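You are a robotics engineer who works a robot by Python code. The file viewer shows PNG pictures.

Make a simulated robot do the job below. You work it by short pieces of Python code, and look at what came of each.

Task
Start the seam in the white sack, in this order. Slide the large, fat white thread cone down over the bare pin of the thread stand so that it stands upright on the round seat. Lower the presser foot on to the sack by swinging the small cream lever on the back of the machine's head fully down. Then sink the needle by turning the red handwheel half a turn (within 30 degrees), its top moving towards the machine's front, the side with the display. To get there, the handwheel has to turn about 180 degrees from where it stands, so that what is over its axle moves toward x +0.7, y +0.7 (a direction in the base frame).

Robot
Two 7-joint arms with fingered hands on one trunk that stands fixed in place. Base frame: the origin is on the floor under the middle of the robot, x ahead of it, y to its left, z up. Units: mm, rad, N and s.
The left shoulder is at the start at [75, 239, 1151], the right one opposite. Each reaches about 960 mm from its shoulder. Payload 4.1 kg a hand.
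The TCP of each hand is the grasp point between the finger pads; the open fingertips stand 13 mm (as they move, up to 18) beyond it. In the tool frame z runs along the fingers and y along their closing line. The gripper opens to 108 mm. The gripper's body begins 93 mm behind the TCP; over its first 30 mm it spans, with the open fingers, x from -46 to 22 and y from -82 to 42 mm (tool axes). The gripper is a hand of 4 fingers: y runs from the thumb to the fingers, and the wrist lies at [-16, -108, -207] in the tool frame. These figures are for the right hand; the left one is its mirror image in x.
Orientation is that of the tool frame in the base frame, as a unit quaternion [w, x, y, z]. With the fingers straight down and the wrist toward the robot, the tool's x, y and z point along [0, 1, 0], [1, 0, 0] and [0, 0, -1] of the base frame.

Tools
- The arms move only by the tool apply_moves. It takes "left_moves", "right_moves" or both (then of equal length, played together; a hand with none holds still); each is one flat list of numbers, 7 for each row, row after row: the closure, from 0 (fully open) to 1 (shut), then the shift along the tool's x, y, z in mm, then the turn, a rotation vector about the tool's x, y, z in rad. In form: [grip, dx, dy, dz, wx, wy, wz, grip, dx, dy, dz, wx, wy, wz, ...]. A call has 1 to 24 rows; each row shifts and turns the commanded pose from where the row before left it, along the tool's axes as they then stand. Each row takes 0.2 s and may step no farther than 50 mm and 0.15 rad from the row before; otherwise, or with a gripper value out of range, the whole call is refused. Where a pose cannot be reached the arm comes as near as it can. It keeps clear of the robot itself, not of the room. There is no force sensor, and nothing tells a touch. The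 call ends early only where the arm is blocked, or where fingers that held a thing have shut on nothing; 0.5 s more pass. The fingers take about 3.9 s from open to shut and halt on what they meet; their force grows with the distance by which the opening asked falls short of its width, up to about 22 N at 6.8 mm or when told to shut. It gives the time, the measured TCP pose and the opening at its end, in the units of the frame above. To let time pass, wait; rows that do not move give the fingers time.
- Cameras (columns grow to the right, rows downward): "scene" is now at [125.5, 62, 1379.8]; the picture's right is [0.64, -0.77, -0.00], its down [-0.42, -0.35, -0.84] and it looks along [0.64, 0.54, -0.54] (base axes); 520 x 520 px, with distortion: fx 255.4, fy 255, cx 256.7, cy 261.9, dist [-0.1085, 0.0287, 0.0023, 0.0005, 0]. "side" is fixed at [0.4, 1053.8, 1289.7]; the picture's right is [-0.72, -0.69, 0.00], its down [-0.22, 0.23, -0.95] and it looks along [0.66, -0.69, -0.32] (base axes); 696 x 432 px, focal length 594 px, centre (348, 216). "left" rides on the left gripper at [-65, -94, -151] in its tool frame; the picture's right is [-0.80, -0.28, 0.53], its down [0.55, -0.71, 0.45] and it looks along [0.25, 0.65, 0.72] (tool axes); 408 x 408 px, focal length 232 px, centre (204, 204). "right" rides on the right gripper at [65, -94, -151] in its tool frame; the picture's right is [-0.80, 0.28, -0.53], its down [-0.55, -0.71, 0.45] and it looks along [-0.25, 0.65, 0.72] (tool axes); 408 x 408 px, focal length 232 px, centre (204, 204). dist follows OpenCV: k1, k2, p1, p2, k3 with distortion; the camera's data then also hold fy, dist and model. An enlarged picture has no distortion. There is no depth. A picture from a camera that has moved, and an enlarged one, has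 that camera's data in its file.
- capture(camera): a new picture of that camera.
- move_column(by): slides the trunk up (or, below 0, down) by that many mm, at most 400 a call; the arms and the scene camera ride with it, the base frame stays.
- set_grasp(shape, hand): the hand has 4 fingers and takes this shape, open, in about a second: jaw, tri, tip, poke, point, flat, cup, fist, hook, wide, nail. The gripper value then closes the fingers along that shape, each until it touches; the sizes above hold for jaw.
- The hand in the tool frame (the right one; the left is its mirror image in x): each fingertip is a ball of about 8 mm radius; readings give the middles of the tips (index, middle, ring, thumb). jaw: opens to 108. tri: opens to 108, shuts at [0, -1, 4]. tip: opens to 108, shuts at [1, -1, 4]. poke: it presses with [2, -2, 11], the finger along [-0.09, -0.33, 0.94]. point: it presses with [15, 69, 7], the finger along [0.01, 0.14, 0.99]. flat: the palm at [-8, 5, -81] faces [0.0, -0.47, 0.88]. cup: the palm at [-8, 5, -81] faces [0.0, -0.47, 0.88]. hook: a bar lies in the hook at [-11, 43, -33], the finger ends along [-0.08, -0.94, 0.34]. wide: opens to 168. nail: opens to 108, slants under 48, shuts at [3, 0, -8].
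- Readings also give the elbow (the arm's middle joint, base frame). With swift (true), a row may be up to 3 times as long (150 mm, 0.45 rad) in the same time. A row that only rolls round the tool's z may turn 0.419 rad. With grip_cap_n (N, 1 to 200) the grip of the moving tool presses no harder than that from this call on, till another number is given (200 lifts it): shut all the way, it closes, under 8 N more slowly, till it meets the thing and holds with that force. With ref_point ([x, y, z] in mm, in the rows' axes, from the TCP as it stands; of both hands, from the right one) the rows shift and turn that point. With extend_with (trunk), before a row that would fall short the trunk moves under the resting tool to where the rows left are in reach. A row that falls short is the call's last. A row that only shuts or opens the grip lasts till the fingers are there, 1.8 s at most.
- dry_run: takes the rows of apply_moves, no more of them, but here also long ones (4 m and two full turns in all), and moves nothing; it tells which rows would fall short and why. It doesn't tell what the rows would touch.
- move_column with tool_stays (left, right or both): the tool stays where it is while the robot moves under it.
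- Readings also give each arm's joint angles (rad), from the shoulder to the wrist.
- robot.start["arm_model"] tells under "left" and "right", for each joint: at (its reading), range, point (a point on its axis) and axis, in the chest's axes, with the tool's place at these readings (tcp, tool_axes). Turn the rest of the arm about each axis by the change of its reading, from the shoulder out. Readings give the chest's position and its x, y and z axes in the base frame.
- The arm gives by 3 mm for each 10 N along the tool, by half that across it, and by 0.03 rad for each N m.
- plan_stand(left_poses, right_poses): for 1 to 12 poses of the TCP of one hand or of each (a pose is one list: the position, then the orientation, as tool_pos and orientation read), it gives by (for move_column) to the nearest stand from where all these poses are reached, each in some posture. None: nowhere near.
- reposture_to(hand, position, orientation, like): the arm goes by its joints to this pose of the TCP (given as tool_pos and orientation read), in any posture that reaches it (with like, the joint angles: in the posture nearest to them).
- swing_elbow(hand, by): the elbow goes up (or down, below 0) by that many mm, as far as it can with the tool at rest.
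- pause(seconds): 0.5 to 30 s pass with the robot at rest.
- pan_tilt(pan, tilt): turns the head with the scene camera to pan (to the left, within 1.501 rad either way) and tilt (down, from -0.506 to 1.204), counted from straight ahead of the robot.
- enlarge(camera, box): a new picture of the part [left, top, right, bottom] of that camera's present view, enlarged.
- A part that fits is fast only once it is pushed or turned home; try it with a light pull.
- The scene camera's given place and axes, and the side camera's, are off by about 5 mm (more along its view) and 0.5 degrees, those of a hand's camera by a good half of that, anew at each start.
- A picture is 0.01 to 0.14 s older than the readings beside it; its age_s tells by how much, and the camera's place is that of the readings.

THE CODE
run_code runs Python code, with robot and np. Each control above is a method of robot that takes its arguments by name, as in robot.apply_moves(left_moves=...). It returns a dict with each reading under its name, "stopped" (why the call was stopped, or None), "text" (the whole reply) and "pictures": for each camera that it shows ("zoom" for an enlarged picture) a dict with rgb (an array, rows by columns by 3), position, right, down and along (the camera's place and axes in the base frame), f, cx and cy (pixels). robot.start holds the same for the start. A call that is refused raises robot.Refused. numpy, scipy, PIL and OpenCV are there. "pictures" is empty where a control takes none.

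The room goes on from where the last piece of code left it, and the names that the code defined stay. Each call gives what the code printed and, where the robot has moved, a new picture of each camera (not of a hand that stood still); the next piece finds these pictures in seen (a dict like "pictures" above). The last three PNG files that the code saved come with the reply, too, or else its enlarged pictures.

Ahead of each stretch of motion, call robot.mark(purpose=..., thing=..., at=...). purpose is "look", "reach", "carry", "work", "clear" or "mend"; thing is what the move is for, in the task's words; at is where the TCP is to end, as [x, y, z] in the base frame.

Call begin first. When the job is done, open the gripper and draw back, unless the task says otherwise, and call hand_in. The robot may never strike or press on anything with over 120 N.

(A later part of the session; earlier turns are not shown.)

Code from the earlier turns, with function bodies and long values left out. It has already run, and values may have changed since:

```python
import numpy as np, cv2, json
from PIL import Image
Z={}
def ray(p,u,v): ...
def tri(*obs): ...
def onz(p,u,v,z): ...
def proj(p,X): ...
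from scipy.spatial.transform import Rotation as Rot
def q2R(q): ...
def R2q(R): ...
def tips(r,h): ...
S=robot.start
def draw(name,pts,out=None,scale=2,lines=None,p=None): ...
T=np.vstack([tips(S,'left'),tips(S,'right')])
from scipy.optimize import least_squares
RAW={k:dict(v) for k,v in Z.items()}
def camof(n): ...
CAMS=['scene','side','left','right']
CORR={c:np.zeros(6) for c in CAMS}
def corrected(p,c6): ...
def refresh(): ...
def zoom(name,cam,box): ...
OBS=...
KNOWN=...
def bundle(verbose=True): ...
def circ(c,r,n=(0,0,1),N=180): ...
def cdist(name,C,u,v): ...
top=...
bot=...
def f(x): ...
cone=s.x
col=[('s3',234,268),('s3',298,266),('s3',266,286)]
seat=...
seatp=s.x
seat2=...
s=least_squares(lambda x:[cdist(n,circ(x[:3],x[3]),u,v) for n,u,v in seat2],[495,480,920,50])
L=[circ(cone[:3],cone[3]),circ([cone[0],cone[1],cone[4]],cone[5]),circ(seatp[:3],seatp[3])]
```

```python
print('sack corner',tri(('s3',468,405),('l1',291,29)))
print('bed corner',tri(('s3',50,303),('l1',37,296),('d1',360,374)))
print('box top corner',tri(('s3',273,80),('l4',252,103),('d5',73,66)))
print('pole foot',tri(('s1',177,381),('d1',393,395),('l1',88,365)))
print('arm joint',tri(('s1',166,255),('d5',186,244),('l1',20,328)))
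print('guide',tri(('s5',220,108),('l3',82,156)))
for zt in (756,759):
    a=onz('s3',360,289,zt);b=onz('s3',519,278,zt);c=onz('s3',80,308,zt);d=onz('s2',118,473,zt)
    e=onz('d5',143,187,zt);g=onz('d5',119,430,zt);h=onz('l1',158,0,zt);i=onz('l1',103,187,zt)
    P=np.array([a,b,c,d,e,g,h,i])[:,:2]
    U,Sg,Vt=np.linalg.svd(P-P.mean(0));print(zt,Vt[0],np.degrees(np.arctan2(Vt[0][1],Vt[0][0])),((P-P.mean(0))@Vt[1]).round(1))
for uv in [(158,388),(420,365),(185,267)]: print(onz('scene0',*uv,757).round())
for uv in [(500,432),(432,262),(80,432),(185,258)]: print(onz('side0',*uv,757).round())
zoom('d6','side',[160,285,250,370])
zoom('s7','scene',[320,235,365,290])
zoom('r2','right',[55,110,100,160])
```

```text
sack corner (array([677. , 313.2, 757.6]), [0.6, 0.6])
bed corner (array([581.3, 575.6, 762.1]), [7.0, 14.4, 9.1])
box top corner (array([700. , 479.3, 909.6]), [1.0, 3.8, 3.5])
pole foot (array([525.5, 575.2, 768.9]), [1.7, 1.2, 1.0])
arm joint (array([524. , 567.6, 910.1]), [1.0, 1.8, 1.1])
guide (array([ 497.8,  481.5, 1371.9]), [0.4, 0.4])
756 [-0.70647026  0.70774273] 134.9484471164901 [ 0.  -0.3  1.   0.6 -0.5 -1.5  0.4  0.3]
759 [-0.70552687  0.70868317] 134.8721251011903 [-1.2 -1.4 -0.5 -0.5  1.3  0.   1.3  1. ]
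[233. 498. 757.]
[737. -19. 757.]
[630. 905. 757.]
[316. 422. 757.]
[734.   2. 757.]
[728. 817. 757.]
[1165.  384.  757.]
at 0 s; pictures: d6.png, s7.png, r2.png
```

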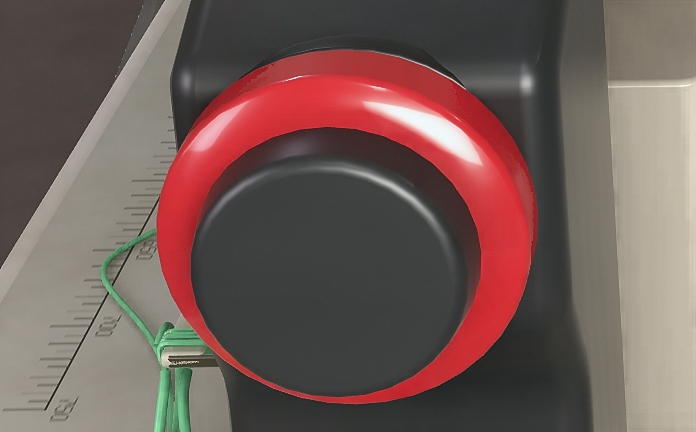

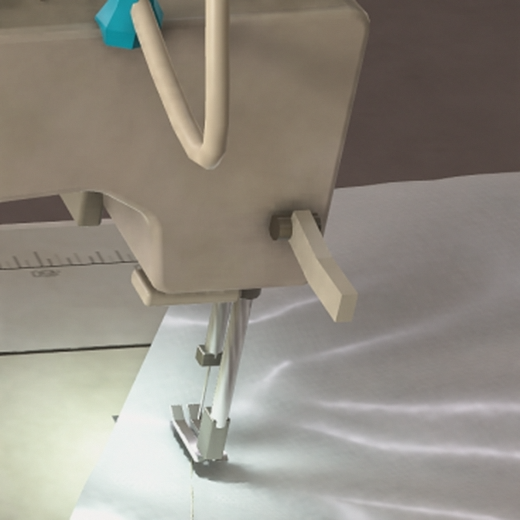

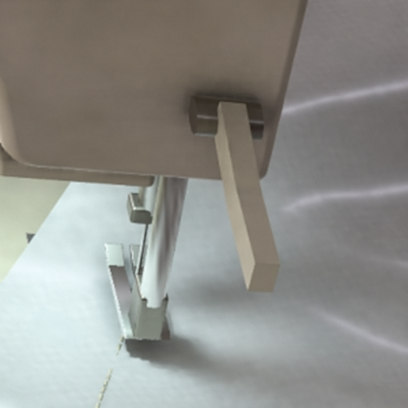

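```python
U_=np.array([0.7065,-0.7077,0]);U_/=np.linalg.norm(U_);V_=np.cross([0,0,1],U_);W_=np.array([0,0,1.])
M=np.stack([U_,V_,W_],1)
def m2b(u,v,z): return M@np.array([u,v,z],float)
def b2m(X): return np.array(X)@M
fr=[('d6',345,74),('d6',532,240),('d6',157,225),('d6',352,404),('d6',235,100),('d6',480,122),('s4',175,215),('s4',170,124),('s4',190,361)]
bk=[('d6',355,49),('d6',537,210),('d6',465,85),('s4',211,123),('s4',204,230),('s4',220,358)]
hb=[('d6',333,127),('d6',481,265),('d6',240,155),('s4',149,215)]
hf=[('d6',191,270),('d6',327,395),('d6',328,153),('d6',468,275),('s4',116,230),('s4',130,160),('s4',140,331)]
def WC(x): return [circ(m2b(x[2],x[0],x[1]),x[3],U_),circ(m2b(x[4],x[0],x[1]),x[3],U_),circ(m2b(x[5],x[0],x[1]),x[6],U_),circ(m2b(x[7],x[0],x[1]),x[8],U_)]
def f(x):
    C=WC(x);return [cdist(n,c,u,v) for c,o in zip(C,[fr,bk,hb,hf]) for n,u,v in o]
c0=b2m(tri(('d6',345,238),('s4',183,240))[0]);print(c0)
s=least_squares(f,[c0[1],c0[2],c0[0],45,c0[0]+13,c0[0]-10,35,c0[0]-25,32]);print(s.x.round(1),s.fun.round(1));wh=s.x
for n in ['d6','s4']: draw(n,[],lines=WC(wh))
def trim(*o):
    x,e=tri(*o);return b2m(x).round(1),x,e
print('tip top L',trim(('s7',341,292),('r2',256,263)))
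print('tip top R',trim(('s7',357,291),('r2',280,264)))
print('tip bot L',trim(('s7',336,322),('r2',247,290)))
print('tip bot R',trim(('s7',352,321),('r2',272,292)))
print('root top L',trim(('s7',294,211),('r2',219,102),('d3',291,240)))
print('root top R',trim(('s7',309,210),('r2',245,103)))
print('piv L',trim(('s7',272,228),('r2',191,115),('d3',283,261)))
print('needle clamp',trim(('s7',209,357),('r2',140,210)))
print('foot heel',trim(('s7',210,468),('r2',148,338)))
print('head bottom corner',trim(('s7',160,290),('r2',18,163)))
print('lamp bend',trim(('s2',196,268),('r1',107,228),('l2',273,157)))
print('lamp top',trim(('s2',212,92),('right0',52,35),('left0',244,75)))
print('lamp head',trim(('s2',314,78),('right0',106,48),('left0',262,51)))
print('blue',trim(*OBS['blue']))
print('pin',b2m([564.3,407.3,920]),'cone',b2m([586.8,399.7,757]),'pole',b2m([525,574,757]),'yellow',b2m([495,480,757]))
```

```text
[-92.83447687 906.43244641 926.        ]
[ 906.3  924.3  -91.    45.   -79.   -99.3   33.9 -111.    32.6] [ 1.4 -0.1 -0.1 -1.6  1.4 -0.8  3.  -2.7  0.6  0.7  0.4  0.1 -0.5  0.8
 -0.3  0.2 -0.2  0.   0.1  0.7  0.7 -0.5 -0.5 -0.2 -1.2  1.5]
tip top L (array([420.5, 811.5, 900.8]), array([871.4, 275.7, 900.8]), [0.2, 0.2])
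tip top R (array([426.4, 811.4, 900.9]), array([875.5, 271.5, 900.9]), [0.1, 0.1])
tip bot L (array([421.2, 812.9, 887.1]), array([872.9, 276.2, 887.1]), [0.5, 0.5])
tip bot R (array([427.2, 812.5, 887.3]), array([876.8, 271.7, 887.3]), [0.4, 0.4])
root top L (array([420.6, 858.9, 906.4]), array([905. , 309.2, 906.4]), [0.5, 0.4, 0.1])
root top R (array([427.6, 861.3, 904.7]), array([911.6, 305.9, 904.7]), [0.3, 0.3])
piv L (array([415. , 861.1, 898.8]), array([902.6, 314.7, 898.8]), [1.2, 0.1, 1.3])
needle clamp (array([420.7, 904.9, 806.8]), array([937.6, 341.6, 806.8]), [0.8, 0.8])
foot heel (array([426.5, 895.6, 755.2]), array([935.1, 330.9, 755.2]), [0.6, 0.6])
head bottom corner (array([378.5, 867.9, 867.2]), array([881.6, 345.3, 867.2]), [0.2, 0.2])
lamp bend (array([353. , 795.5, 971.3]), array([812.4, 312.2, 971.3]), [0.9, 1.0, 0.6])
lamp top (array([ 358.8,  833.6, 1102.5]), array([ 843.4,  335. , 1102.5]), [4.3, 6.1, 10.2])
lamp head (array([ 421.4,  814.6, 1112.7]), array([ 874.2,  277.3, 1112.7]), [1.3, 1.1, 0.5])
blue (array([ 347.7,  868.7, 1000.1]), array([ 860.4,  367.7, 1000.1]), [1.0, 0.3, 0.4, 0.6])
pin [110.4327593  687.11890214 920.        ] cone [131.70772567 697.67284955 757.        ] pole [-35.30762589 777.08067249 757.        ] yellow [ 10.0215925  689.43786354 757.        ]
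at 0 s; pictures: d6_o.png, s4_o.png
```

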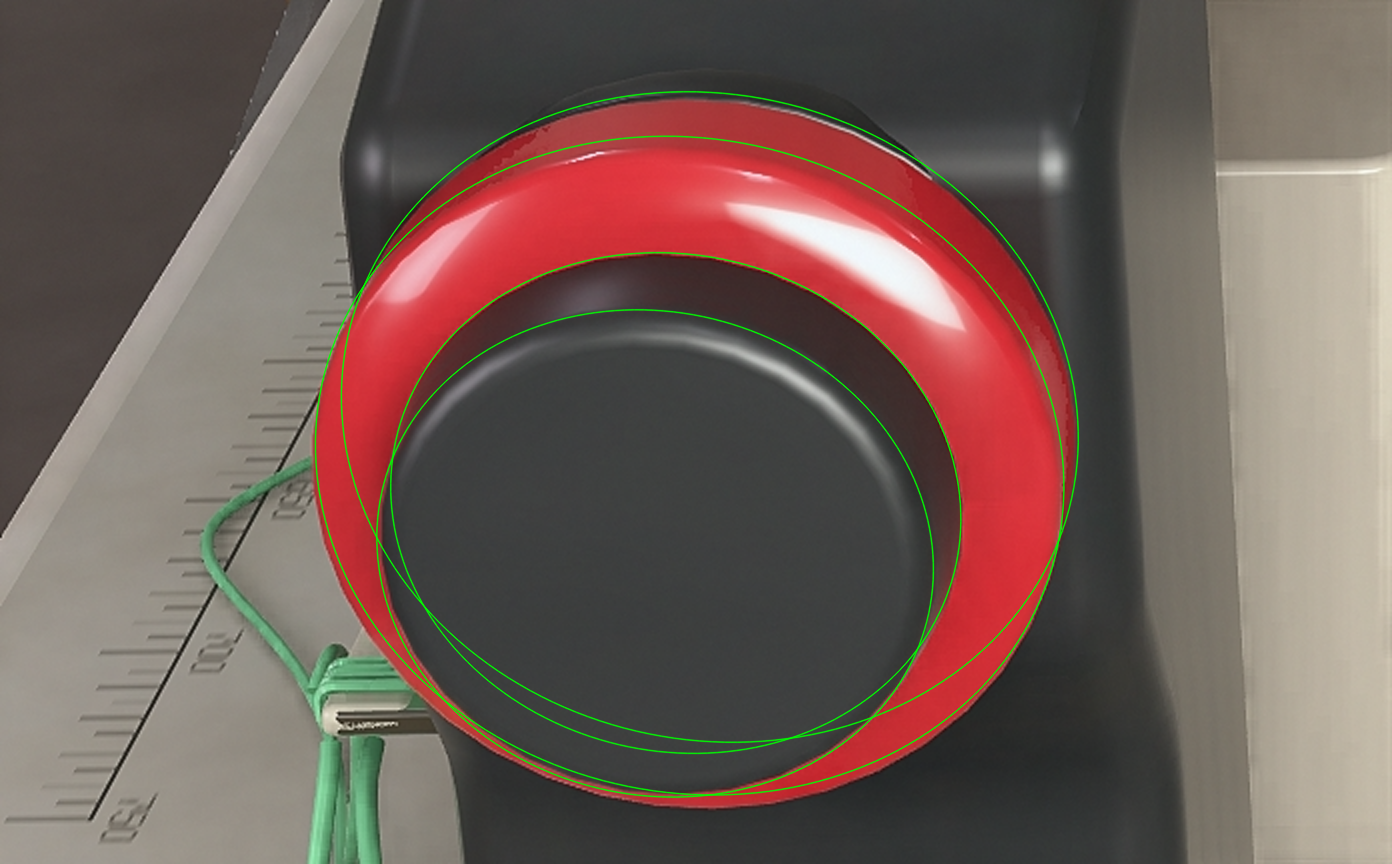

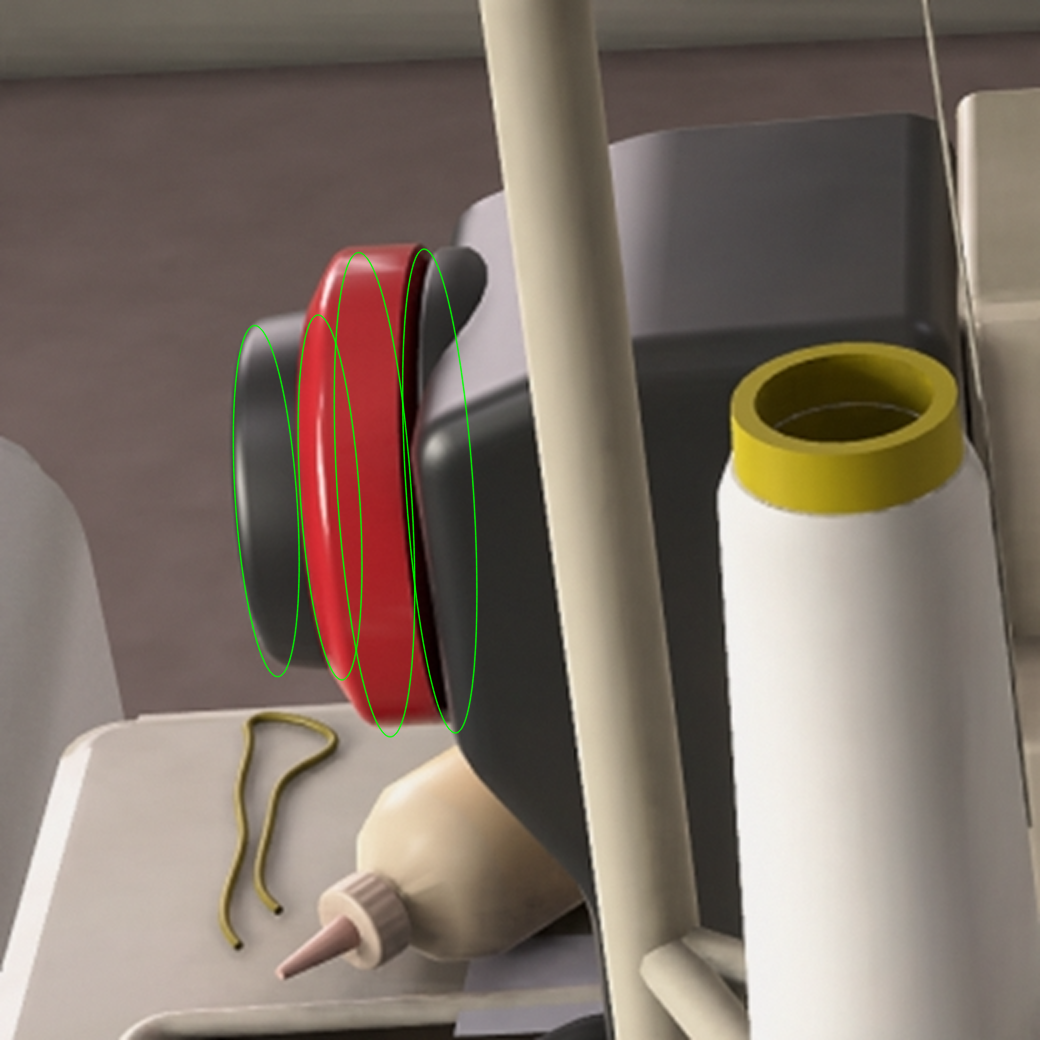

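```python
AM=robot.start['arm_model']
CH0=np.array(S['chest position']);CA0=np.array(S['chest axes'])
def rv(w): return Rot.from_rotvec(w).as_matrix()
def rod(a,t):
    K=np.array([[0,-a[2],a[1]],[a[2],0,-a[0]],[-a[1],a[0],0]]);return np.eye(3)+np.sin(t)*K+(1-np.cos(t))*K@K
AMn={h:dict(at=np.array(m['at']),P=np.array(m['point']),A=np.array(m['axis'])/np.linalg.norm(m['axis'],axis=1)[:,None],tcp=np.array(m['tcp']),T=np.array(m['tool_axes']).T,lo=np.array(m['range'])[:,0],hi=np.array(m['range'])[:,1]) for h,m in AM.items()}
def fk(h,q,dz=0,ch=None,ca=None):
    m=AMn[h];R=(CA0 if ca is None else np.array(ca)).T.copy();t=(CH0+[0,0,dz]) if ch is None else np.array(ch,float);pts=[];axs=[]
    for i in range(7):
        pts.append(R@m['P'][i]+t);axs.append(R@m['A'][i])
        Ri=rod(m['A'][i],q[i]-m['at'][i]); t=t+R@(m['P'][i]-Ri@m['P'][i]); R=R@Ri
    return R@m['tcp']+t,R@m['T'],np.array(pts),np.array(axs)
for h in ('left','right'):
    p,R,pts,ax=fk(h,S[h+'_joint angles']);print(h,p.round(1),S[h+'_tool_pos'],R.round(3),pts.round())
    print('in tool',((pts-p)@R).round(),(ax@R).round(2)[-1])
def ik(h,p,R,q0,dz=0,it=80,marg=0.05):
    m=AMn[h];q=np.array(q0,float)
    for k in range(it):
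        pp,RR,pts,ax=fk(h,q,dz)
        e=np.r_[(p-pp)/300,Rot.from_matrix(R@RR.T).as_rotvec()]
        if np.linalg.norm(e)<2e-4:break
        J=np.vstack([np.cross(ax,pp-pts).T/300,ax.T])
        free=np.ones(7,bool)
        for _ in range(3):
            Jf=J*free;dq=Jf.T@np.linalg.solve(Jf@Jf.T+(1e-3)*np.eye(6),e)
            bad=((q>=m['hi']-marg-1e-6)&(dq>0))|((q<=m['lo']+marg+1e-6)&(dq<0))
            if not bad.any():break
            free&=~bad
        n=np.abs(dq).max()
        if n>.3:dq*=.3/n
        q=np.clip(q+dq,m['lo']+marg,m['hi']-marg)
    return q,np.linalg.norm(e[:3])*300,np.linalg.norm(e[3:])
rng=np.random.default_rng(0)
def ikany(h,p,R,dz=0,n=12):
    m=AMn[h];out=[]
    for k in range(n):
        q0=m['at'] if k==0 else rng.uniform(m['lo'],m['hi'])
        q,ep,er=ik(h,p,R,q0,dz)
        if ep<1 and er<.01: out.append(q)
    return out
def Rzy(z,y):
    z=np.array(z,float);z/=np.linalg.norm(z);y=np.array(y,float);y-=z*(y@z);y/=np.linalg.norm(y);return np.stack([np.cross(y,z),y,z],1)
WCEN=m2b(-90,905,925);print(WCEN)
# phi: direction of tool y (fingers side), 0=up, +90=front(+v)
for dz in (0,-200):
  for phi in range(-180,180,20):
    a=np.radians(phi);R=Rzy(U_,np.cos(a)*W_+np.sin(a)*V_)
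    o=ikany('left',WCEN,R,dz,8)
    print(dz,phi,len(o),o[0].round(2) if o else '')
```

```text
left [ 457.4  489.8 1229.6] [463.0, 493.3, 1227.8] [[-0.     1.     0.002]
 [ 1.     0.001  0.002]
 [ 0.002  0.002 -1.   ]] [[  70.  165. 1150.]
 [  74.  239. 1151.]
 [  79.  353. 1162.]
 [ 112.  616. 1212.]
 [ 187.  581. 1286.]
 [ 349.  505. 1436.]
 [ 382.  506. 1392.]]
in tool [[-324. -388.   78.]
 [-251. -383.   78.]
 [-137. -379.   66.]
 [ 126. -345.   17.]
 [  92. -271.  -57.]
 [  16. -108. -207.]
 [  16.  -75. -163.]] [ 0.  -0.6 -0.8]
right [ 621.7   53.9 1180.2] [626.9, 56.2, 1178.0] [[-0.001  1.     0.002]
 [ 1.     0.001  0.001]
 [ 0.001  0.002 -1.   ]] [[  70. -166. 1150.]
 [  90. -231. 1177.]
 [ 194. -255. 1220.]
 [ 441. -281. 1325.]
 [ 499. -195. 1364.]
 [ 513.   37. 1387.]
 [ 546.   37. 1343.]]
in tool [[-219. -552.   29.]
 [-285. -532.    2.]
 [-309. -428.  -40.]
 [-334. -180. -145.]
 [-248. -123. -184.]
 [ -16. -108. -207.]
 [ -16.  -75. -163.]] [0.  0.6 0.8]
[576.88882471 703.08198948 925.        ]
0 -180 7 [ 0.32  1.23  0.16  0.9   1.93 -1.51  1.81]
0 -160 0 
0 -140 0 
0 -120 0 
0 -100 0 
0 -80 0 
0 -60 0 
0 -40 0 
0 -20 0 
0 0 0 
0 20 0 
0 40 4 [ 0.46  0.84  1.17  0.52  1.93 -1.55 -0.89]
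0 60 7 [ 0.33  0.67  1.1   1.01  1.83 -1.28 -0.33]
0 80 7 [ 0.26  0.63  1.02  1.24  1.64 -1.16  0.18]
0 100 4 [ 0.21  0.66  0.92  1.35  1.46 -1.15  0.67]
0 120 6 [ 0.17  0.75  0.8   1.38  1.4  -1.21  1.1 ]
0 140 8 [ 0.15  0.88  0.67  1.32  1.46 -1.31  1.44]
0 160 6 [ 0.17  1.06  0.48  1.17  1.66 -1.39  1.68]
-200 -180 6 [ 0.54  1.57 -0.12  0.93  2.24 -1.57  1.99]
-200 -160 0 
-200 -140 0 
-200 -120 0 
-200 -100 0 
-200 -80 0 
-200 -60 0 
-200 -40 0 
-200 -20 0 
-200 0 0 
-200 20 3 [ 0.56  0.87  1.16  0.93  1.98 -1.5  -0.75]
-200 40 7 [ 0.47  0.78  1.13  1.22  1.84 -1.29 -0.29]
-200 60 6 [ 0.4   0.75  1.06  1.42  1.64 -1.18  0.2 ]
-200 80 7 [ 0.33  0.79  0.98  1.53  1.47 -1.16  0.68]
-200 100 6 [ 0.27  0.88  0.88  1.56  1.39 -1.21  1.12]
-200 120 6 [ 0.2   1.03  0.78  1.53  1.45 -1.28  1.48]
-200 140 6 [ 0.16  1.21  0.64  1.42  1.64 -1.34  1.75]
-200 160 8 [ 0.19  1.42  0.4   1.22  1.94 -1.4   1.91]
at 0 s; pictures: none, as the robot has not moved
```

```python
OFF=np.array([5.4,3,-2.])
def ikr(h,p,R,q0,dz=0,**k): return ik(h,np.array(p)-OFF,R,q0,dz,**k)
print('bench corner',trim(('scene0',80,355),('left0',81,392)),trim(('scene0',124,257),('left0',116,306)))
for dz in (-150,-180,-210,-240,-270):
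    q=np.array([0.33,0.79,0.98,1.53,1.47,-1.16,0.68]);ok=[]
    for seq in (range(90,-30,-5),range(90,230,5)):
        qq=q.copy()
        for phi in seq:
            a=np.radians(phi);R=Rzy(U_,np.cos(a)*W_+np.sin(a)*V_)
            q2,ep,er=ikr('left',WCEN,R,qq,dz)
            if ep>1 or er>.01: break
            qq=q2;last=phi
        ok.append((last,qq.round(2)))
    # left staying
    ql=np.array(S['left_joint angles'])
    for d in np.linspace(0,dz,12): ql,ep,er=ikr('left',S['left_tool_pos'],q2R(S['left_orientation']),ql,d)
    print(dz,ok,'stay',ql.round(2),round(ep,1),fk('left',ql,dz)[2][3].round())
PIV=np.array([424,862,898.])
def ballm(th,rho=40,n=11):
    t=np.radians(th);return PIV+np.array([0,-rho*np.cos(t)-n*np.sin(t),-rho*np.sin(t)+n*np.cos(t)])
TIP=np.array([15,68,-1.])
def Rlev(az,pitch,roll):
    a,p=np.radians(az),np.radians(pitch)
    z=np.array([np.cos(a)*np.cos(p),np.sin(a)*np.cos(p),-np.sin(p)])
    return Rzy(z,W_)@rv([0,0,np.radians(roll)])
for dz in (-180,-240):
  for az,pitch,roll in [(40,45,0),(40,55,0),(40,65,0),(35,60,0),(45,60,0),(60,45,40),(70,25,80)]:
    R=Rlev(az,pitch,roll);res=[]
    for th in (0,80):
        p=M@ballm(th)-R@TIP
        o=ikany('right',p-OFF,R,dz,4);res.append(o[0].round(2) if o else None)
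    print(dz,az,pitch,roll,res,(p+R@[-16,-108,-207]).round())
```

```text
bench corner (array([ 789. , -647.5, 2372.9]), array([   99.2, -1015.8,  2372.9]), [38.5, 38.5]) (array([-165.2,  722.5, 1137.7]), array([ 394.6,  627.3, 1137.7]), [108.5, 108.5])
-150 [(5, array([ 0.76,  1.03,  1.52,  0.37,  1.57, -1.9 , -1.25])), (200, array([ 0.73,  1.34,  0.12,  0.66,  1.87, -1.96,  2.19]))] stay [ 0.19  2.17  0.51  1.63  2.07 -1.52  0.39] 0.0 [  77.  545. 1232.]
-180 [(5, array([ 0.67,  0.97,  1.25,  0.59,  1.93, -1.77, -1.12])), (200, array([ 0.82,  1.4 , -0.03,  0.61,  1.96, -1.96,  2.2 ]))] stay [ 0.13  2.26  0.54  1.51  2.14 -1.53  0.32] 0.0 [  78.  524. 1228.]
-210 [(0, array([ 0.73,  1.04,  1.23,  0.52,  1.91, -1.82, -1.18])), (200, array([ 0.99,  1.45, -0.3 ,  0.53,  2.08, -1.96,  2.17]))] stay [ 0.07  2.34  0.57  1.38  2.2  -1.56  0.25] 0.0 [  84.  502. 1220.]
-240 [(-5, array([ 0.89,  1.12,  1.46,  0.37,  1.58, -1.93, -1.28])), (195, array([ 0.91,  1.45, -0.05,  0.65,  1.95, -1.96,  2.22]))] stay [ 0.    2.42  0.61  1.23  2.25 -1.6   0.18] 0.0 [  95.  478. 1210.]
-270 [(-5, array([ 0.83,  1.1 ,  1.19,  0.5 ,  1.9 , -1.82, -1.19])), (195, array([ 1.16,  1.5 , -0.43,  0.52,  2.09, -1.96,  2.16]))] stay [-0.08  2.5   0.65  1.04  2.3  -1.66  0.1 ] 0.0 [ 112.  452. 1197.]
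-180 40 45 0 [array([ 1.62,  0.21, -1.37,  0.7 , -2.34,  0.13, -2.27]), array([ 1.67,  0.02, -1.69,  0.4 , -2.34, -0.05, -1.98])] [710.  99. 882.]
-180 40 55 0 [array([ 1.27, -0.22, -0.22,  0.88,  0.3 , -0.75,  0.06]), array([ 1.34, -0.31, -0.01,  0.62,  0.25, -0.58, -0.12])] [716. 104. 928.]
-180 40 65 0 [array([ 1.43, -0.24, -0.09,  0.73,  0.3 , -0.92, -0.  ]), array([ 1.51, -0.07, -0.89,  0.58,  0.87, -0.6 ,  0.3 ])] [728. 114. 973.]
-180 35 60 0 [array([ 1.61,  0.15, -1.11,  0.61, -1.98,  0.51, -2.84]), None] [706. 124. 951.]
-180 45 60 0 [array([ 1.41, -0.13,  0.2 ,  0.52, -2.58,  0.76,  2.56]), array([ 1.47, -0.06, -0.8 ,  0.59,  0.95, -0.51,  0.08])] [738.  94. 951.]
-180 60 45 40 [array([ 1.54,  0.18, -1.13,  0.75, -2.34,  0.36, -2.02]), array([ 1.54,  0.05, -1.28,  0.46, -1.98,  0.16, -2.29])] [692. 120. 897.]
-180 70 25 80 [array([ 1.5 ,  0.12, -0.98,  0.84, -2.65,  0.54, -1.17]), array([ 1.49, -0.  , -0.98,  0.59, -2.66,  0.38, -1.22])] [667. 154. 892.]
-240 40 45 0 [array([ 1.7 ,  0.24, -1.44,  0.67, -1.87,  0.12, -2.64]), array([ 1.83,  0.05, -2.06,  0.44, -1.93, -0.09, -1.94])] [710.  99. 882.]
-240 40 55 0 [array([ 1.39, -0.17,  0.26,  0.71, -2.77,  0.8 ,  2.72]), array([ 1.95, -0.33,  2.39,  0.37, -1.13, -0.44, -0.86])] [716. 104. 928.]
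-240 40 65 0 [array([ 1.57, -0.09,  0.14,  0.48, -2.7 ,  0.88,  2.82]), array([ 1.83,  0.07, -1.73,  0.67,  1.61, -0.36,  0.54])] [728. 114. 973.]
-240 35 60 0 [array([ 1.68,  0.16, -1.03,  0.57, -1.94,  0.59, -2.92]), array([ 1.98, -0.35,  2.52,  0.33, -1.66, -0.41, -0.42])] [706. 124. 951.]
-240 45 60 0 [array([ 1.9 ,  0.2 , -2.14,  0.7 ,  0.24,  0.2 ,  2.19]), array([ 1.76, -0.26,  0.84,  0.17, -0.03, -0.61, -0.5 ])] [738.  94. 951.]
-240 60 45 40 [array([ 1.6 ,  0.2 , -1.07,  0.75, -2.21,  0.43, -2.15]), array([ 1.57,  0.09, -1.11,  0.53, -2.05,  0.29, -2.34])] [692. 120. 897.]
-240 70 25 80 [array([ 1.58,  0.15, -0.97,  0.83, -2.53,  0.58, -1.25]), array([ 1.56,  0.04, -0.97,  0.63, -2.54,  0.45, -1.29])] [667. 154. 892.]
at 0 s; pictures: none, as the robot has not moved
```

```python
print('bench',trim(('scene0',182,251),('left0',116,306)),trim(('scene0',124,257),('left0',81,392)))
print(b2m(onz('scene0',80,355,600)))
from scipy.spatial.transform import Slerp
from scipy.interpolate import CubicSpline, PchipInterpolator
def Rcone(az=90,tilt=15):
    a,t=np.radians(az),np.radians(tilt)
    return Rzy([np.cos(a)*np.cos(t),np.sin(a)*np.cos(t),-np.sin(t)],[np.sin(a),-np.cos(a),0])
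def simpath(h,poses,q0,dz,every=1):
    q=np.array(q0,float)
    for i,(p,R) in enumerate(poses):
        q,ep,er=ikr(h,p,R,q,dz);pts=fk(h,q,dz)[2]
        if i%every==0 or i==len(poses)-1 or ep>1: print(i,np.round(p),q.round(2),round(ep,1),round(er,3),'elb',pts[3].round(),'wr',pts[5].round())
    return q
def lin(p0,R0,p1,R1,n):
    sl=Slerp([0,1],Rot.from_matrix([R0,R1]))
    return [(np.array(p0)+(np.array(p1)-p0)*t,sl(t).as_matrix()) for t in np.linspace(0,1,n+1)[1:]]
RC=Rcone();print(RC.round(2))
p0=np.array(S['right_tool_pos'])-[0,0,210];R0=q2R(S['right_orientation'])
way=[(p0,R0),([587,290,868],RC),([587,405,838],RC),([587,305,850],RC),([580,305,1117],RC),([564,412,1117],RC),([564,412,1001],RC),([564,310,1020],RC)]
poses=[]
for a,b in zip(way[:-1],way[1:]): poses+=lin(np.array(a[0],float),a[1],b[0],b[1],8)
RL=Rlev(60,45,40)
poses+=lin(poses[-1][0],RC,M@(ballm(0)+[0,0,15])-RL@TIP,RL,8)
poses+=[(M@ballm(t)-RL@TIP,RL) for t in range(0,81,20)]
simpath('right',poses,S['right_joint angles'],-210,2)
```

```text
bench (array([-320.7, 1573.9,  561.6]), array([ 887.3, 1338.9,  561.6]), [3.9, 3.9]) (array([-678.4, 1529.6,  570.5]), array([ 603.2, 1560.8,  570.5]), [2.6, 2.6])
[-578.80064577  764.11251348  600.        ]
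[[ 0.    1.    0.  ]
 [ 0.26 -0.    0.97]
 [ 0.97  0.   -0.26]]
0 [622.  85. 956.] [ 1.82  0.61 -1.09  1.46 -1.85  1.52 -1.84] 0.0 0.0 elb [ 449. -287. 1094.] wr [ 509.   33. 1159.]
2 [612. 144. 930.] [ 1.69  0.59 -1.03  1.58 -1.94  1.3  -1.59] 0.0 0.0 elb [ 461. -295. 1045.] wr [ 499.   29. 1108.]
4 [602. 202. 906.] [ 1.54  0.53 -0.99  1.67 -2.15  1.07 -1.32] 0.0 0.0 elb [ 470. -291.  984.] wr [ 489.   37. 1037.]
6 [592. 261. 880.] [ 1.36  0.41 -0.96  1.71 -2.49  0.89 -1.04] 0.0 0.0 elb [ 470. -267.  901.] wr [478.  63. 953.]
8 [587. 304. 864.] [ 1.25  0.28 -0.93  1.67 -2.72  0.8  -0.92] 0.0 0.0 elb [ 459. -233.  848.] wr [473.  97. 904.]
10 [587. 333. 857.] [ 1.27  0.21 -0.94  1.59 -2.75  0.78 -0.92] 0.0 0.0 elb [ 457. -205.  845.] wr [473. 126. 897.]
12 [587. 362. 849.] [ 1.28  0.13 -0.95  1.51 -2.79  0.76 -0.91] 0.0 0.0 elb [ 453. -177.  843.] wr [473. 155. 889.]
14 [587. 391. 842.] [ 1.21  0.02 -0.86  1.42 -2.81  0.75 -1.06] 0.2 0.002 elb [ 435. -143.  813.] wr [474. 183. 882.]
16 [587. 392. 840.] [ 1.21  0.01 -0.85  1.41 -2.81  0.75 -1.07] 0.5 0.004 elb [ 434. -141.  811.] wr [475. 185. 880.]
18 [587. 368. 842.] [ 1.18  0.07 -0.85  1.49 -2.8   0.77 -1.07] 0.0 0.0 elb [ 437. -165.  806.] wr [473. 160. 882.]
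20 [587. 342. 846.] [ 1.16  0.13 -0.85  1.56 -2.77  0.79 -1.08] 0.0 0.0 elb [ 440. -188.  803.] wr [473. 135. 885.]
22 [587. 318. 848.] [ 1.14  0.19 -0.84  1.63 -2.74  0.8  -1.08] 0.0 0.0 elb [ 442. -212.  802.] wr [473. 110. 888.]
24 [586. 305. 883.] [ 1.19  0.22 -0.81  1.67 -2.68  0.85 -1.09] 0.0 0.0 elb [ 451. -221.  822.] wr [473.  98. 923.]
26 [584. 305. 950.] [ 1.3   0.23 -0.75  1.66 -2.58  0.93 -1.1 ] 0.0 0.0 elb [ 464. -213.  867.] wr [471.  98. 990.]
28 [ 583.  305. 1017.] [ 1.42  0.24 -0.69  1.61 -2.48  0.99 -1.12] 0.0 0.0 elb [ 472. -204.  914.] wr [ 469.   98. 1057.]
30 [ 581.  305. 1084.] [ 1.54  0.25 -0.63  1.54 -2.38  1.04 -1.16] 0.0 0.0 elb [ 473. -194.  962.] wr [ 467.   98. 1124.]
32 [ 578.  318. 1117.] [ 1.61  0.23 -0.6   1.46 -2.35  1.05 -1.17] 0.0 0.0 elb [ 470. -177.  989.] wr [ 464.  111. 1157.]
34 [ 574.  345. 1117.] [ 1.65  0.17 -0.61  1.4  -2.38  1.03 -1.16] 0.0 0.0 elb [ 466. -154.  995.] wr [ 460.  138. 1157.]
36 [ 570.  372. 1117.] [ 1.68  0.12 -0.62  1.34 -2.41  1.02 -1.15] 0.0 0.0 elb [ 460. -130. 1001.] wr [ 456.  165. 1157.]
38 [ 566.  399. 1117.] [ 1.72  0.07 -0.63  1.26 -2.43  1.   -1.14] 0.0 0.0 elb [ 452. -107. 1007.] wr [ 452.  192. 1157.]
40 [ 564.  412. 1102.] [ 1.71  0.04 -0.64  1.25 -2.46  0.98 -1.13] 0.0 0.0 elb [ 449.  -97. 1000.] wr [ 450.  205. 1142.]
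42 [ 564.  412. 1074.] [ 1.66  0.03 -0.67  1.29 -2.5   0.97 -1.1 ] 0.0 0.0 elb [ 452. -102.  980.] wr [ 450.  205. 1113.]
44 [ 564.  412. 1044.] [ 1.6   0.03 -0.7   1.33 -2.55  0.96 -1.07] 0.0 0.0 elb [ 454. -106.  960.] wr [ 450.  205. 1084.]
46 [ 564.  412. 1016.] [ 1.55  0.03 -0.74  1.36 -2.59  0.94 -1.04] 0.0 0.0 elb [ 454. -109.  940.] wr [ 450.  205. 1055.]
48 [ 564.  399. 1003.] [ 1.52  0.05 -0.75  1.42 -2.6   0.95 -1.03] 0.0 0.0 elb [ 458. -122.  929.] wr [ 450.  192. 1043.]
50 [ 564.  374. 1008.] [ 1.49  0.11 -0.74  1.49 -2.58  0.97 -1.04] 0.0 0.0 elb [ 464. -145.  927.] wr [ 450.  167. 1048.]
52 [ 564.  348. 1013.] [ 1.47  0.16 -0.73  1.56 -2.55  1.   -1.04] 0.0 0.0 elb [ 468. -168.  925.] wr [ 450.  141. 1053.]
54 [ 564.  323. 1018.] [ 1.45  0.22 -0.71  1.63 -2.51  1.02 -1.05] 0.0 0.0 elb [ 471. -190.  924.] wr [ 450.  116. 1058.]
56 [ 597.  304. 1002.] [ 1.46  0.28 -0.75  1.58 -2.47  0.96 -1.17] 0.0 0.0 elb [ 474. -211.  931.] wr [ 480.  101. 1051.]
58 [664. 291. 967.] [ 1.49  0.31 -0.85  1.4  -2.43  0.82 -1.41] 0.0 0.0 elb [ 475. -219.  946.] wr [ 536.   98. 1030.]
60 [731. 278. 932.] [ 1.54  0.31 -0.96  1.2  -2.38  0.67 -1.65] 0.0 0.0 elb [ 475. -211.  958.] wr [ 591.   98. 1006.]
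62 [798. 266. 897.] [ 1.58  0.26 -1.07  0.93 -2.31  0.5  -1.91] 0.0 0.0 elb [ 472. -185.  966.] wr [644. 100. 978.]
64 [832. 260. 865.] [ 1.58  0.2  -1.13  0.76 -2.26  0.39 -2.07] 0.0 0.0 elb [ 469. -164.  958.] wr [671. 101. 947.]
66 [834. 261. 836.] [ 1.55  0.18 -1.13  0.73 -2.31  0.35 -2.04] 0.0 0.0 elb [ 468. -159.  943.] wr [673. 103. 919.]
68 [848. 275. 816.] [ 1.56  0.07 -1.19  0.51 -2.03  0.23 -2.3 ] 0.0 0.0 elb [ 458. -122.  933.] wr [687. 117. 899.]
at 0 s; pictures: none, as the robot has not moved
```

```python
print('foot end',tri(('scene0',408,472),('right0',138,308)))
for uv in [(138,308),(165,405),(152,350),(235,352),(375,358)]: print(uv,onz('right0',*uv,20).round())
for uv in [(470,32),(540,34),(505,430),(455,300)]:
    c,d=ray('side0',*uv);print(uv,[(c+d*t).round() for t in (1000,1300,1600,1900)])
zoom('r3','right',[120,200,408,408])
zoom('d7','side',[380,0,696,432])
zoom('s8','scene',[340,300,520,520])
```

```text
foot end (array([ 851.6, -215.5,  -25.2]), [0.2, 0.2])
(138, 308) [ 841. -204.   20.]
(165, 405) [ 522. -523.   20.]
(152, 350) [ 698. -362.   20.]
(235, 352) [ 865. -867.   20.]
(375, 358) [ 1350. -2396.    20.]
(470, 32) [array([ 539.,  210., 1270.]), array([ 701.,  -43., 1264.]), array([ 862., -296., 1258.]), array([1023., -549., 1252.])]
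(540, 34) [array([ 447.,  157., 1268.]), array([ 581., -111., 1261.]), array([ 714., -380., 1254.]), array([ 848., -648., 1247.])]
(505, 430) [array([352., 334., 691.]), array([457., 118., 510.]), array([562., -97., 330.]), array([ 667., -313.,  150.])]
(455, 300) [array([482., 293., 852.]), array([626.,  66., 720.]), array([ 770., -162.,  589.]), array([ 914., -390.,  457.])]
at 0 s; pictures: r3.png, d7.png, s8.png
```

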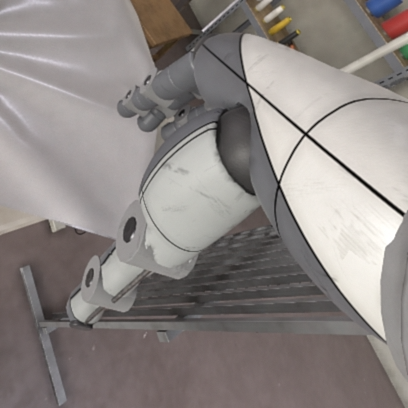

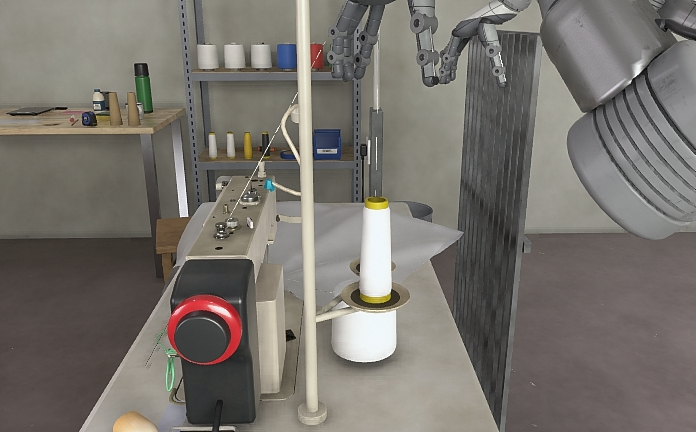

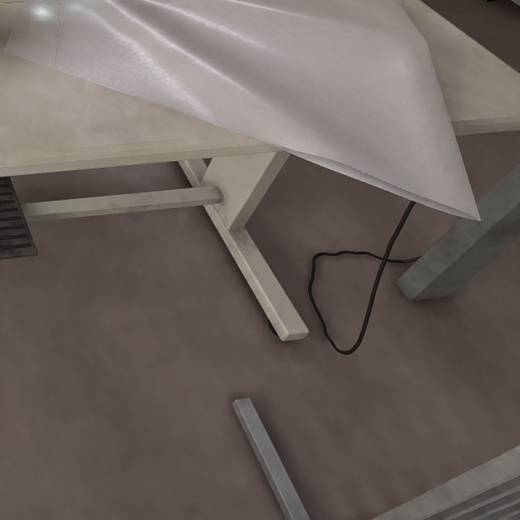

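```python
LAST={'r':S}
def show(r,hs=('left','right')):
    LAST['r']=r
    print('t',r.get('time'),'stopped',r['stopped'],'chest',r.get('chest position'))
    for h in hs:
        print(h,r[h+'_tool_pos'],r[h+'_orientation'],'open',r[h+'_opening'],r[h+'_shape'],'\n  tips',r[h+'_fingertips'],'\n  q',r[h+'_joint angles'],'elbow',r[h+'_elbow'])
def pose(h,r=None):
    r=r or LAST['r'];return np.array(r[h+'_tool_pos'],float),q2R(r[h+'_orientation'])
def rows(start,poses,grip):
    p,R=start;out=[]
    g=np.broadcast_to(grip,(len(poses),))
    for (p1,R1),gi in zip(poses,g):
        d=R.T@(np.array(p1)-p);w=Rot.from_matrix(R.T@R1).as_rotvec()
        out+=[float(gi)]+[float(x) for x in d]+[float(x) for x in w];p,R=np.array(p1,float),R1
    return out
def stats(rw):
    a=np.array(rw).reshape(-1,7);print('rows',len(a),'steps',np.linalg.norm(a[:,1:4],axis=1).round(0),'turn max',np.linalg.norm(a[:,4:],axis=1).max().round(3))
RC=Rcone(90,20)
CONE=np.array([586.8,399.7,831.])
GC=np.array([-8,0,-2.])   # point of the cone's axis in the tool frame
PG=CONE-RC@GC;print(PG)
robot.mark(purpose='reach',thing='large white thread cone',at=[float(x) for x in PG])
r=robot.move_column(by=-210,tool_stays='left');show(r)
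r=robot.set_grasp(shape='wide',hand='right');show(r,['right'])
```

```text
[586.8        404.31554639 837.83350068]
t 3.5 stopped None chest [2.5, 0.7, 942.4]
left [462.6, 493.3, 1228.3] [0.0, 0.707, 0.707, -0.001] open 107.5 jaw 
  tips [[-8.8, 61.9, 4.5], [9.8, 62.2, 4.1], [27.8, 62.4, -0.5], [7.2, -60.9, 1.6]] 
  q [0.073, 2.332, 0.583, 1.388, 2.19, -1.559, 0.262] elbow [85.2, 507.5, 1219.5]
right [626.5, 55.7, 969.8] [0.0, 0.708, 0.706, -0.002] open 107.7 jaw 
  tips [[9.5, 61.2, 3.8], [-9.9, 62.4, 4.5], [-27.5, 61.3, -0.1], [-7.2, -60.5, 2.6]] 
  q [1.881, 0.613, -1.136, 1.408, -1.836, 1.613, -1.965] elbow [443.3, -280.2, 1116.4]
t 4.4 stopped None chest [2.5, 0.8, 942.6]
right [626.5, 55.9, 969.7] [0.0, 0.708, 0.706, -0.002] open 154.5 wide 
  tips [[9.4, 89.6, -15.8], [-10.3, 87.9, -16.0], [-28.1, 89.5, -20.5], [-10.3, -86.9, -12.7]] 
  q [1.88, 0.613, -1.136, 1.41, -1.838, 1.613, -1.965] elbow [443.3, -280.2, 1116.4]
at 5 s; pictures: scene, right, side
```

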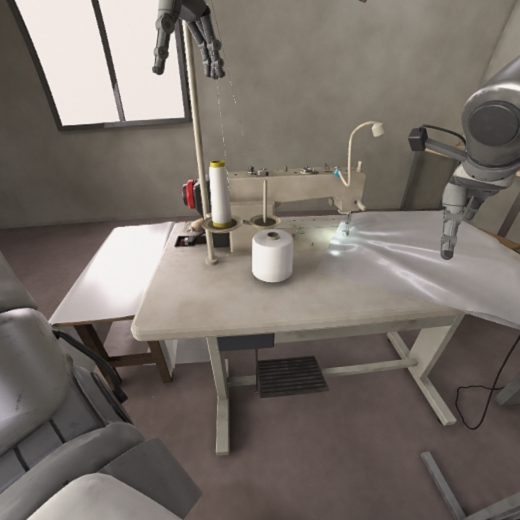

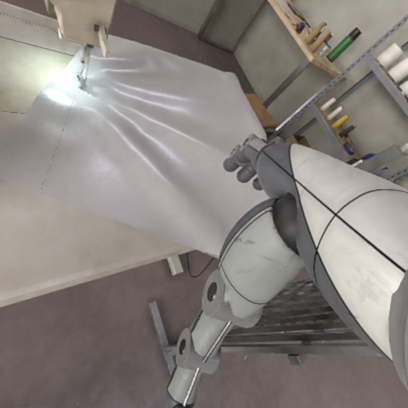

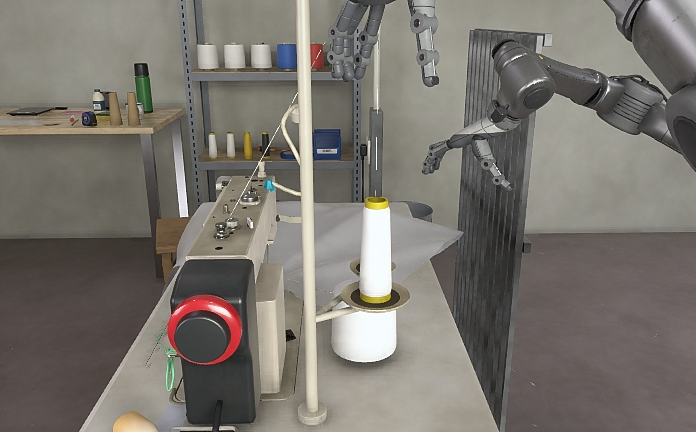

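```python
zoom('s9','scene',[205,165,330,290])
L=[circ([586.8,399.7,870.5],50),circ([586.8,399.7,772],54.5),circ(seatp[:3],seatp[3]),circ([586.8,399.7,880],17.4)]
draw('s9',[[564.3,407.3,1021.6],[564.3,407.3,920],[564.3,407.3,900]],lines=L)
zoom('s10','scene',[170,170,220,220]);draw('s10',[],lines=WC(wh))
zoom('s11','scene',[320,180,380,240]);draw('s11',[m2b(420.5,811.5,900.8),m2b(427.2,812.5,887.3),m2b(420.7,904.9,806.8)])
def smooth(t): return t*t*(3-2*t)
def curve(pts,n,ease=True):
    pts=np.array(pts,float);s=np.r_[0,np.cumsum(np.linalg.norm(np.diff(pts,axis=0),axis=1))]
    f=PchipInterpolator(s,pts);t=np.linspace(0,1,n+1)[1:]
    if ease: t=0.35*t+0.65*smooth(t)
    return f(t*s[-1]),t
p0,R0=pose('right')
PRE=PG-RC[:,2]*85
P,t=curve([p0,[600,180,925],PG-RC[:,2]*135,PRE],12)
sl=Slerp([0,1],Rot.from_matrix([R0,RC]))
poses=[(p,sl(min(1,ti/0.97)).as_matrix()) for p,ti in zip(P,t)]
rw=rows((p0,R0),poses+lin(PRE,RC,PG,RC,4),0);stats(rw)
print(robot.dry_run(right_moves=rw)['text'])
```

```text
rows 16 steps [12. 19. 24. 28. 31. 32. 32. 31. 28. 24. 19. 12. 21. 21. 21. 21.] turn max 0.138
every row is in reach
right fingertips at the last pose, as now bent (base frame): [[676.0, 390.0, 853.0], [676.0, 383.0, 836.0], [677.0, 374.0, 820.0], [495.0, 386.0, 834.0]]
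at 5 s; pictures: scene, side, s10_o.png, s11.png, s11_o.png
```

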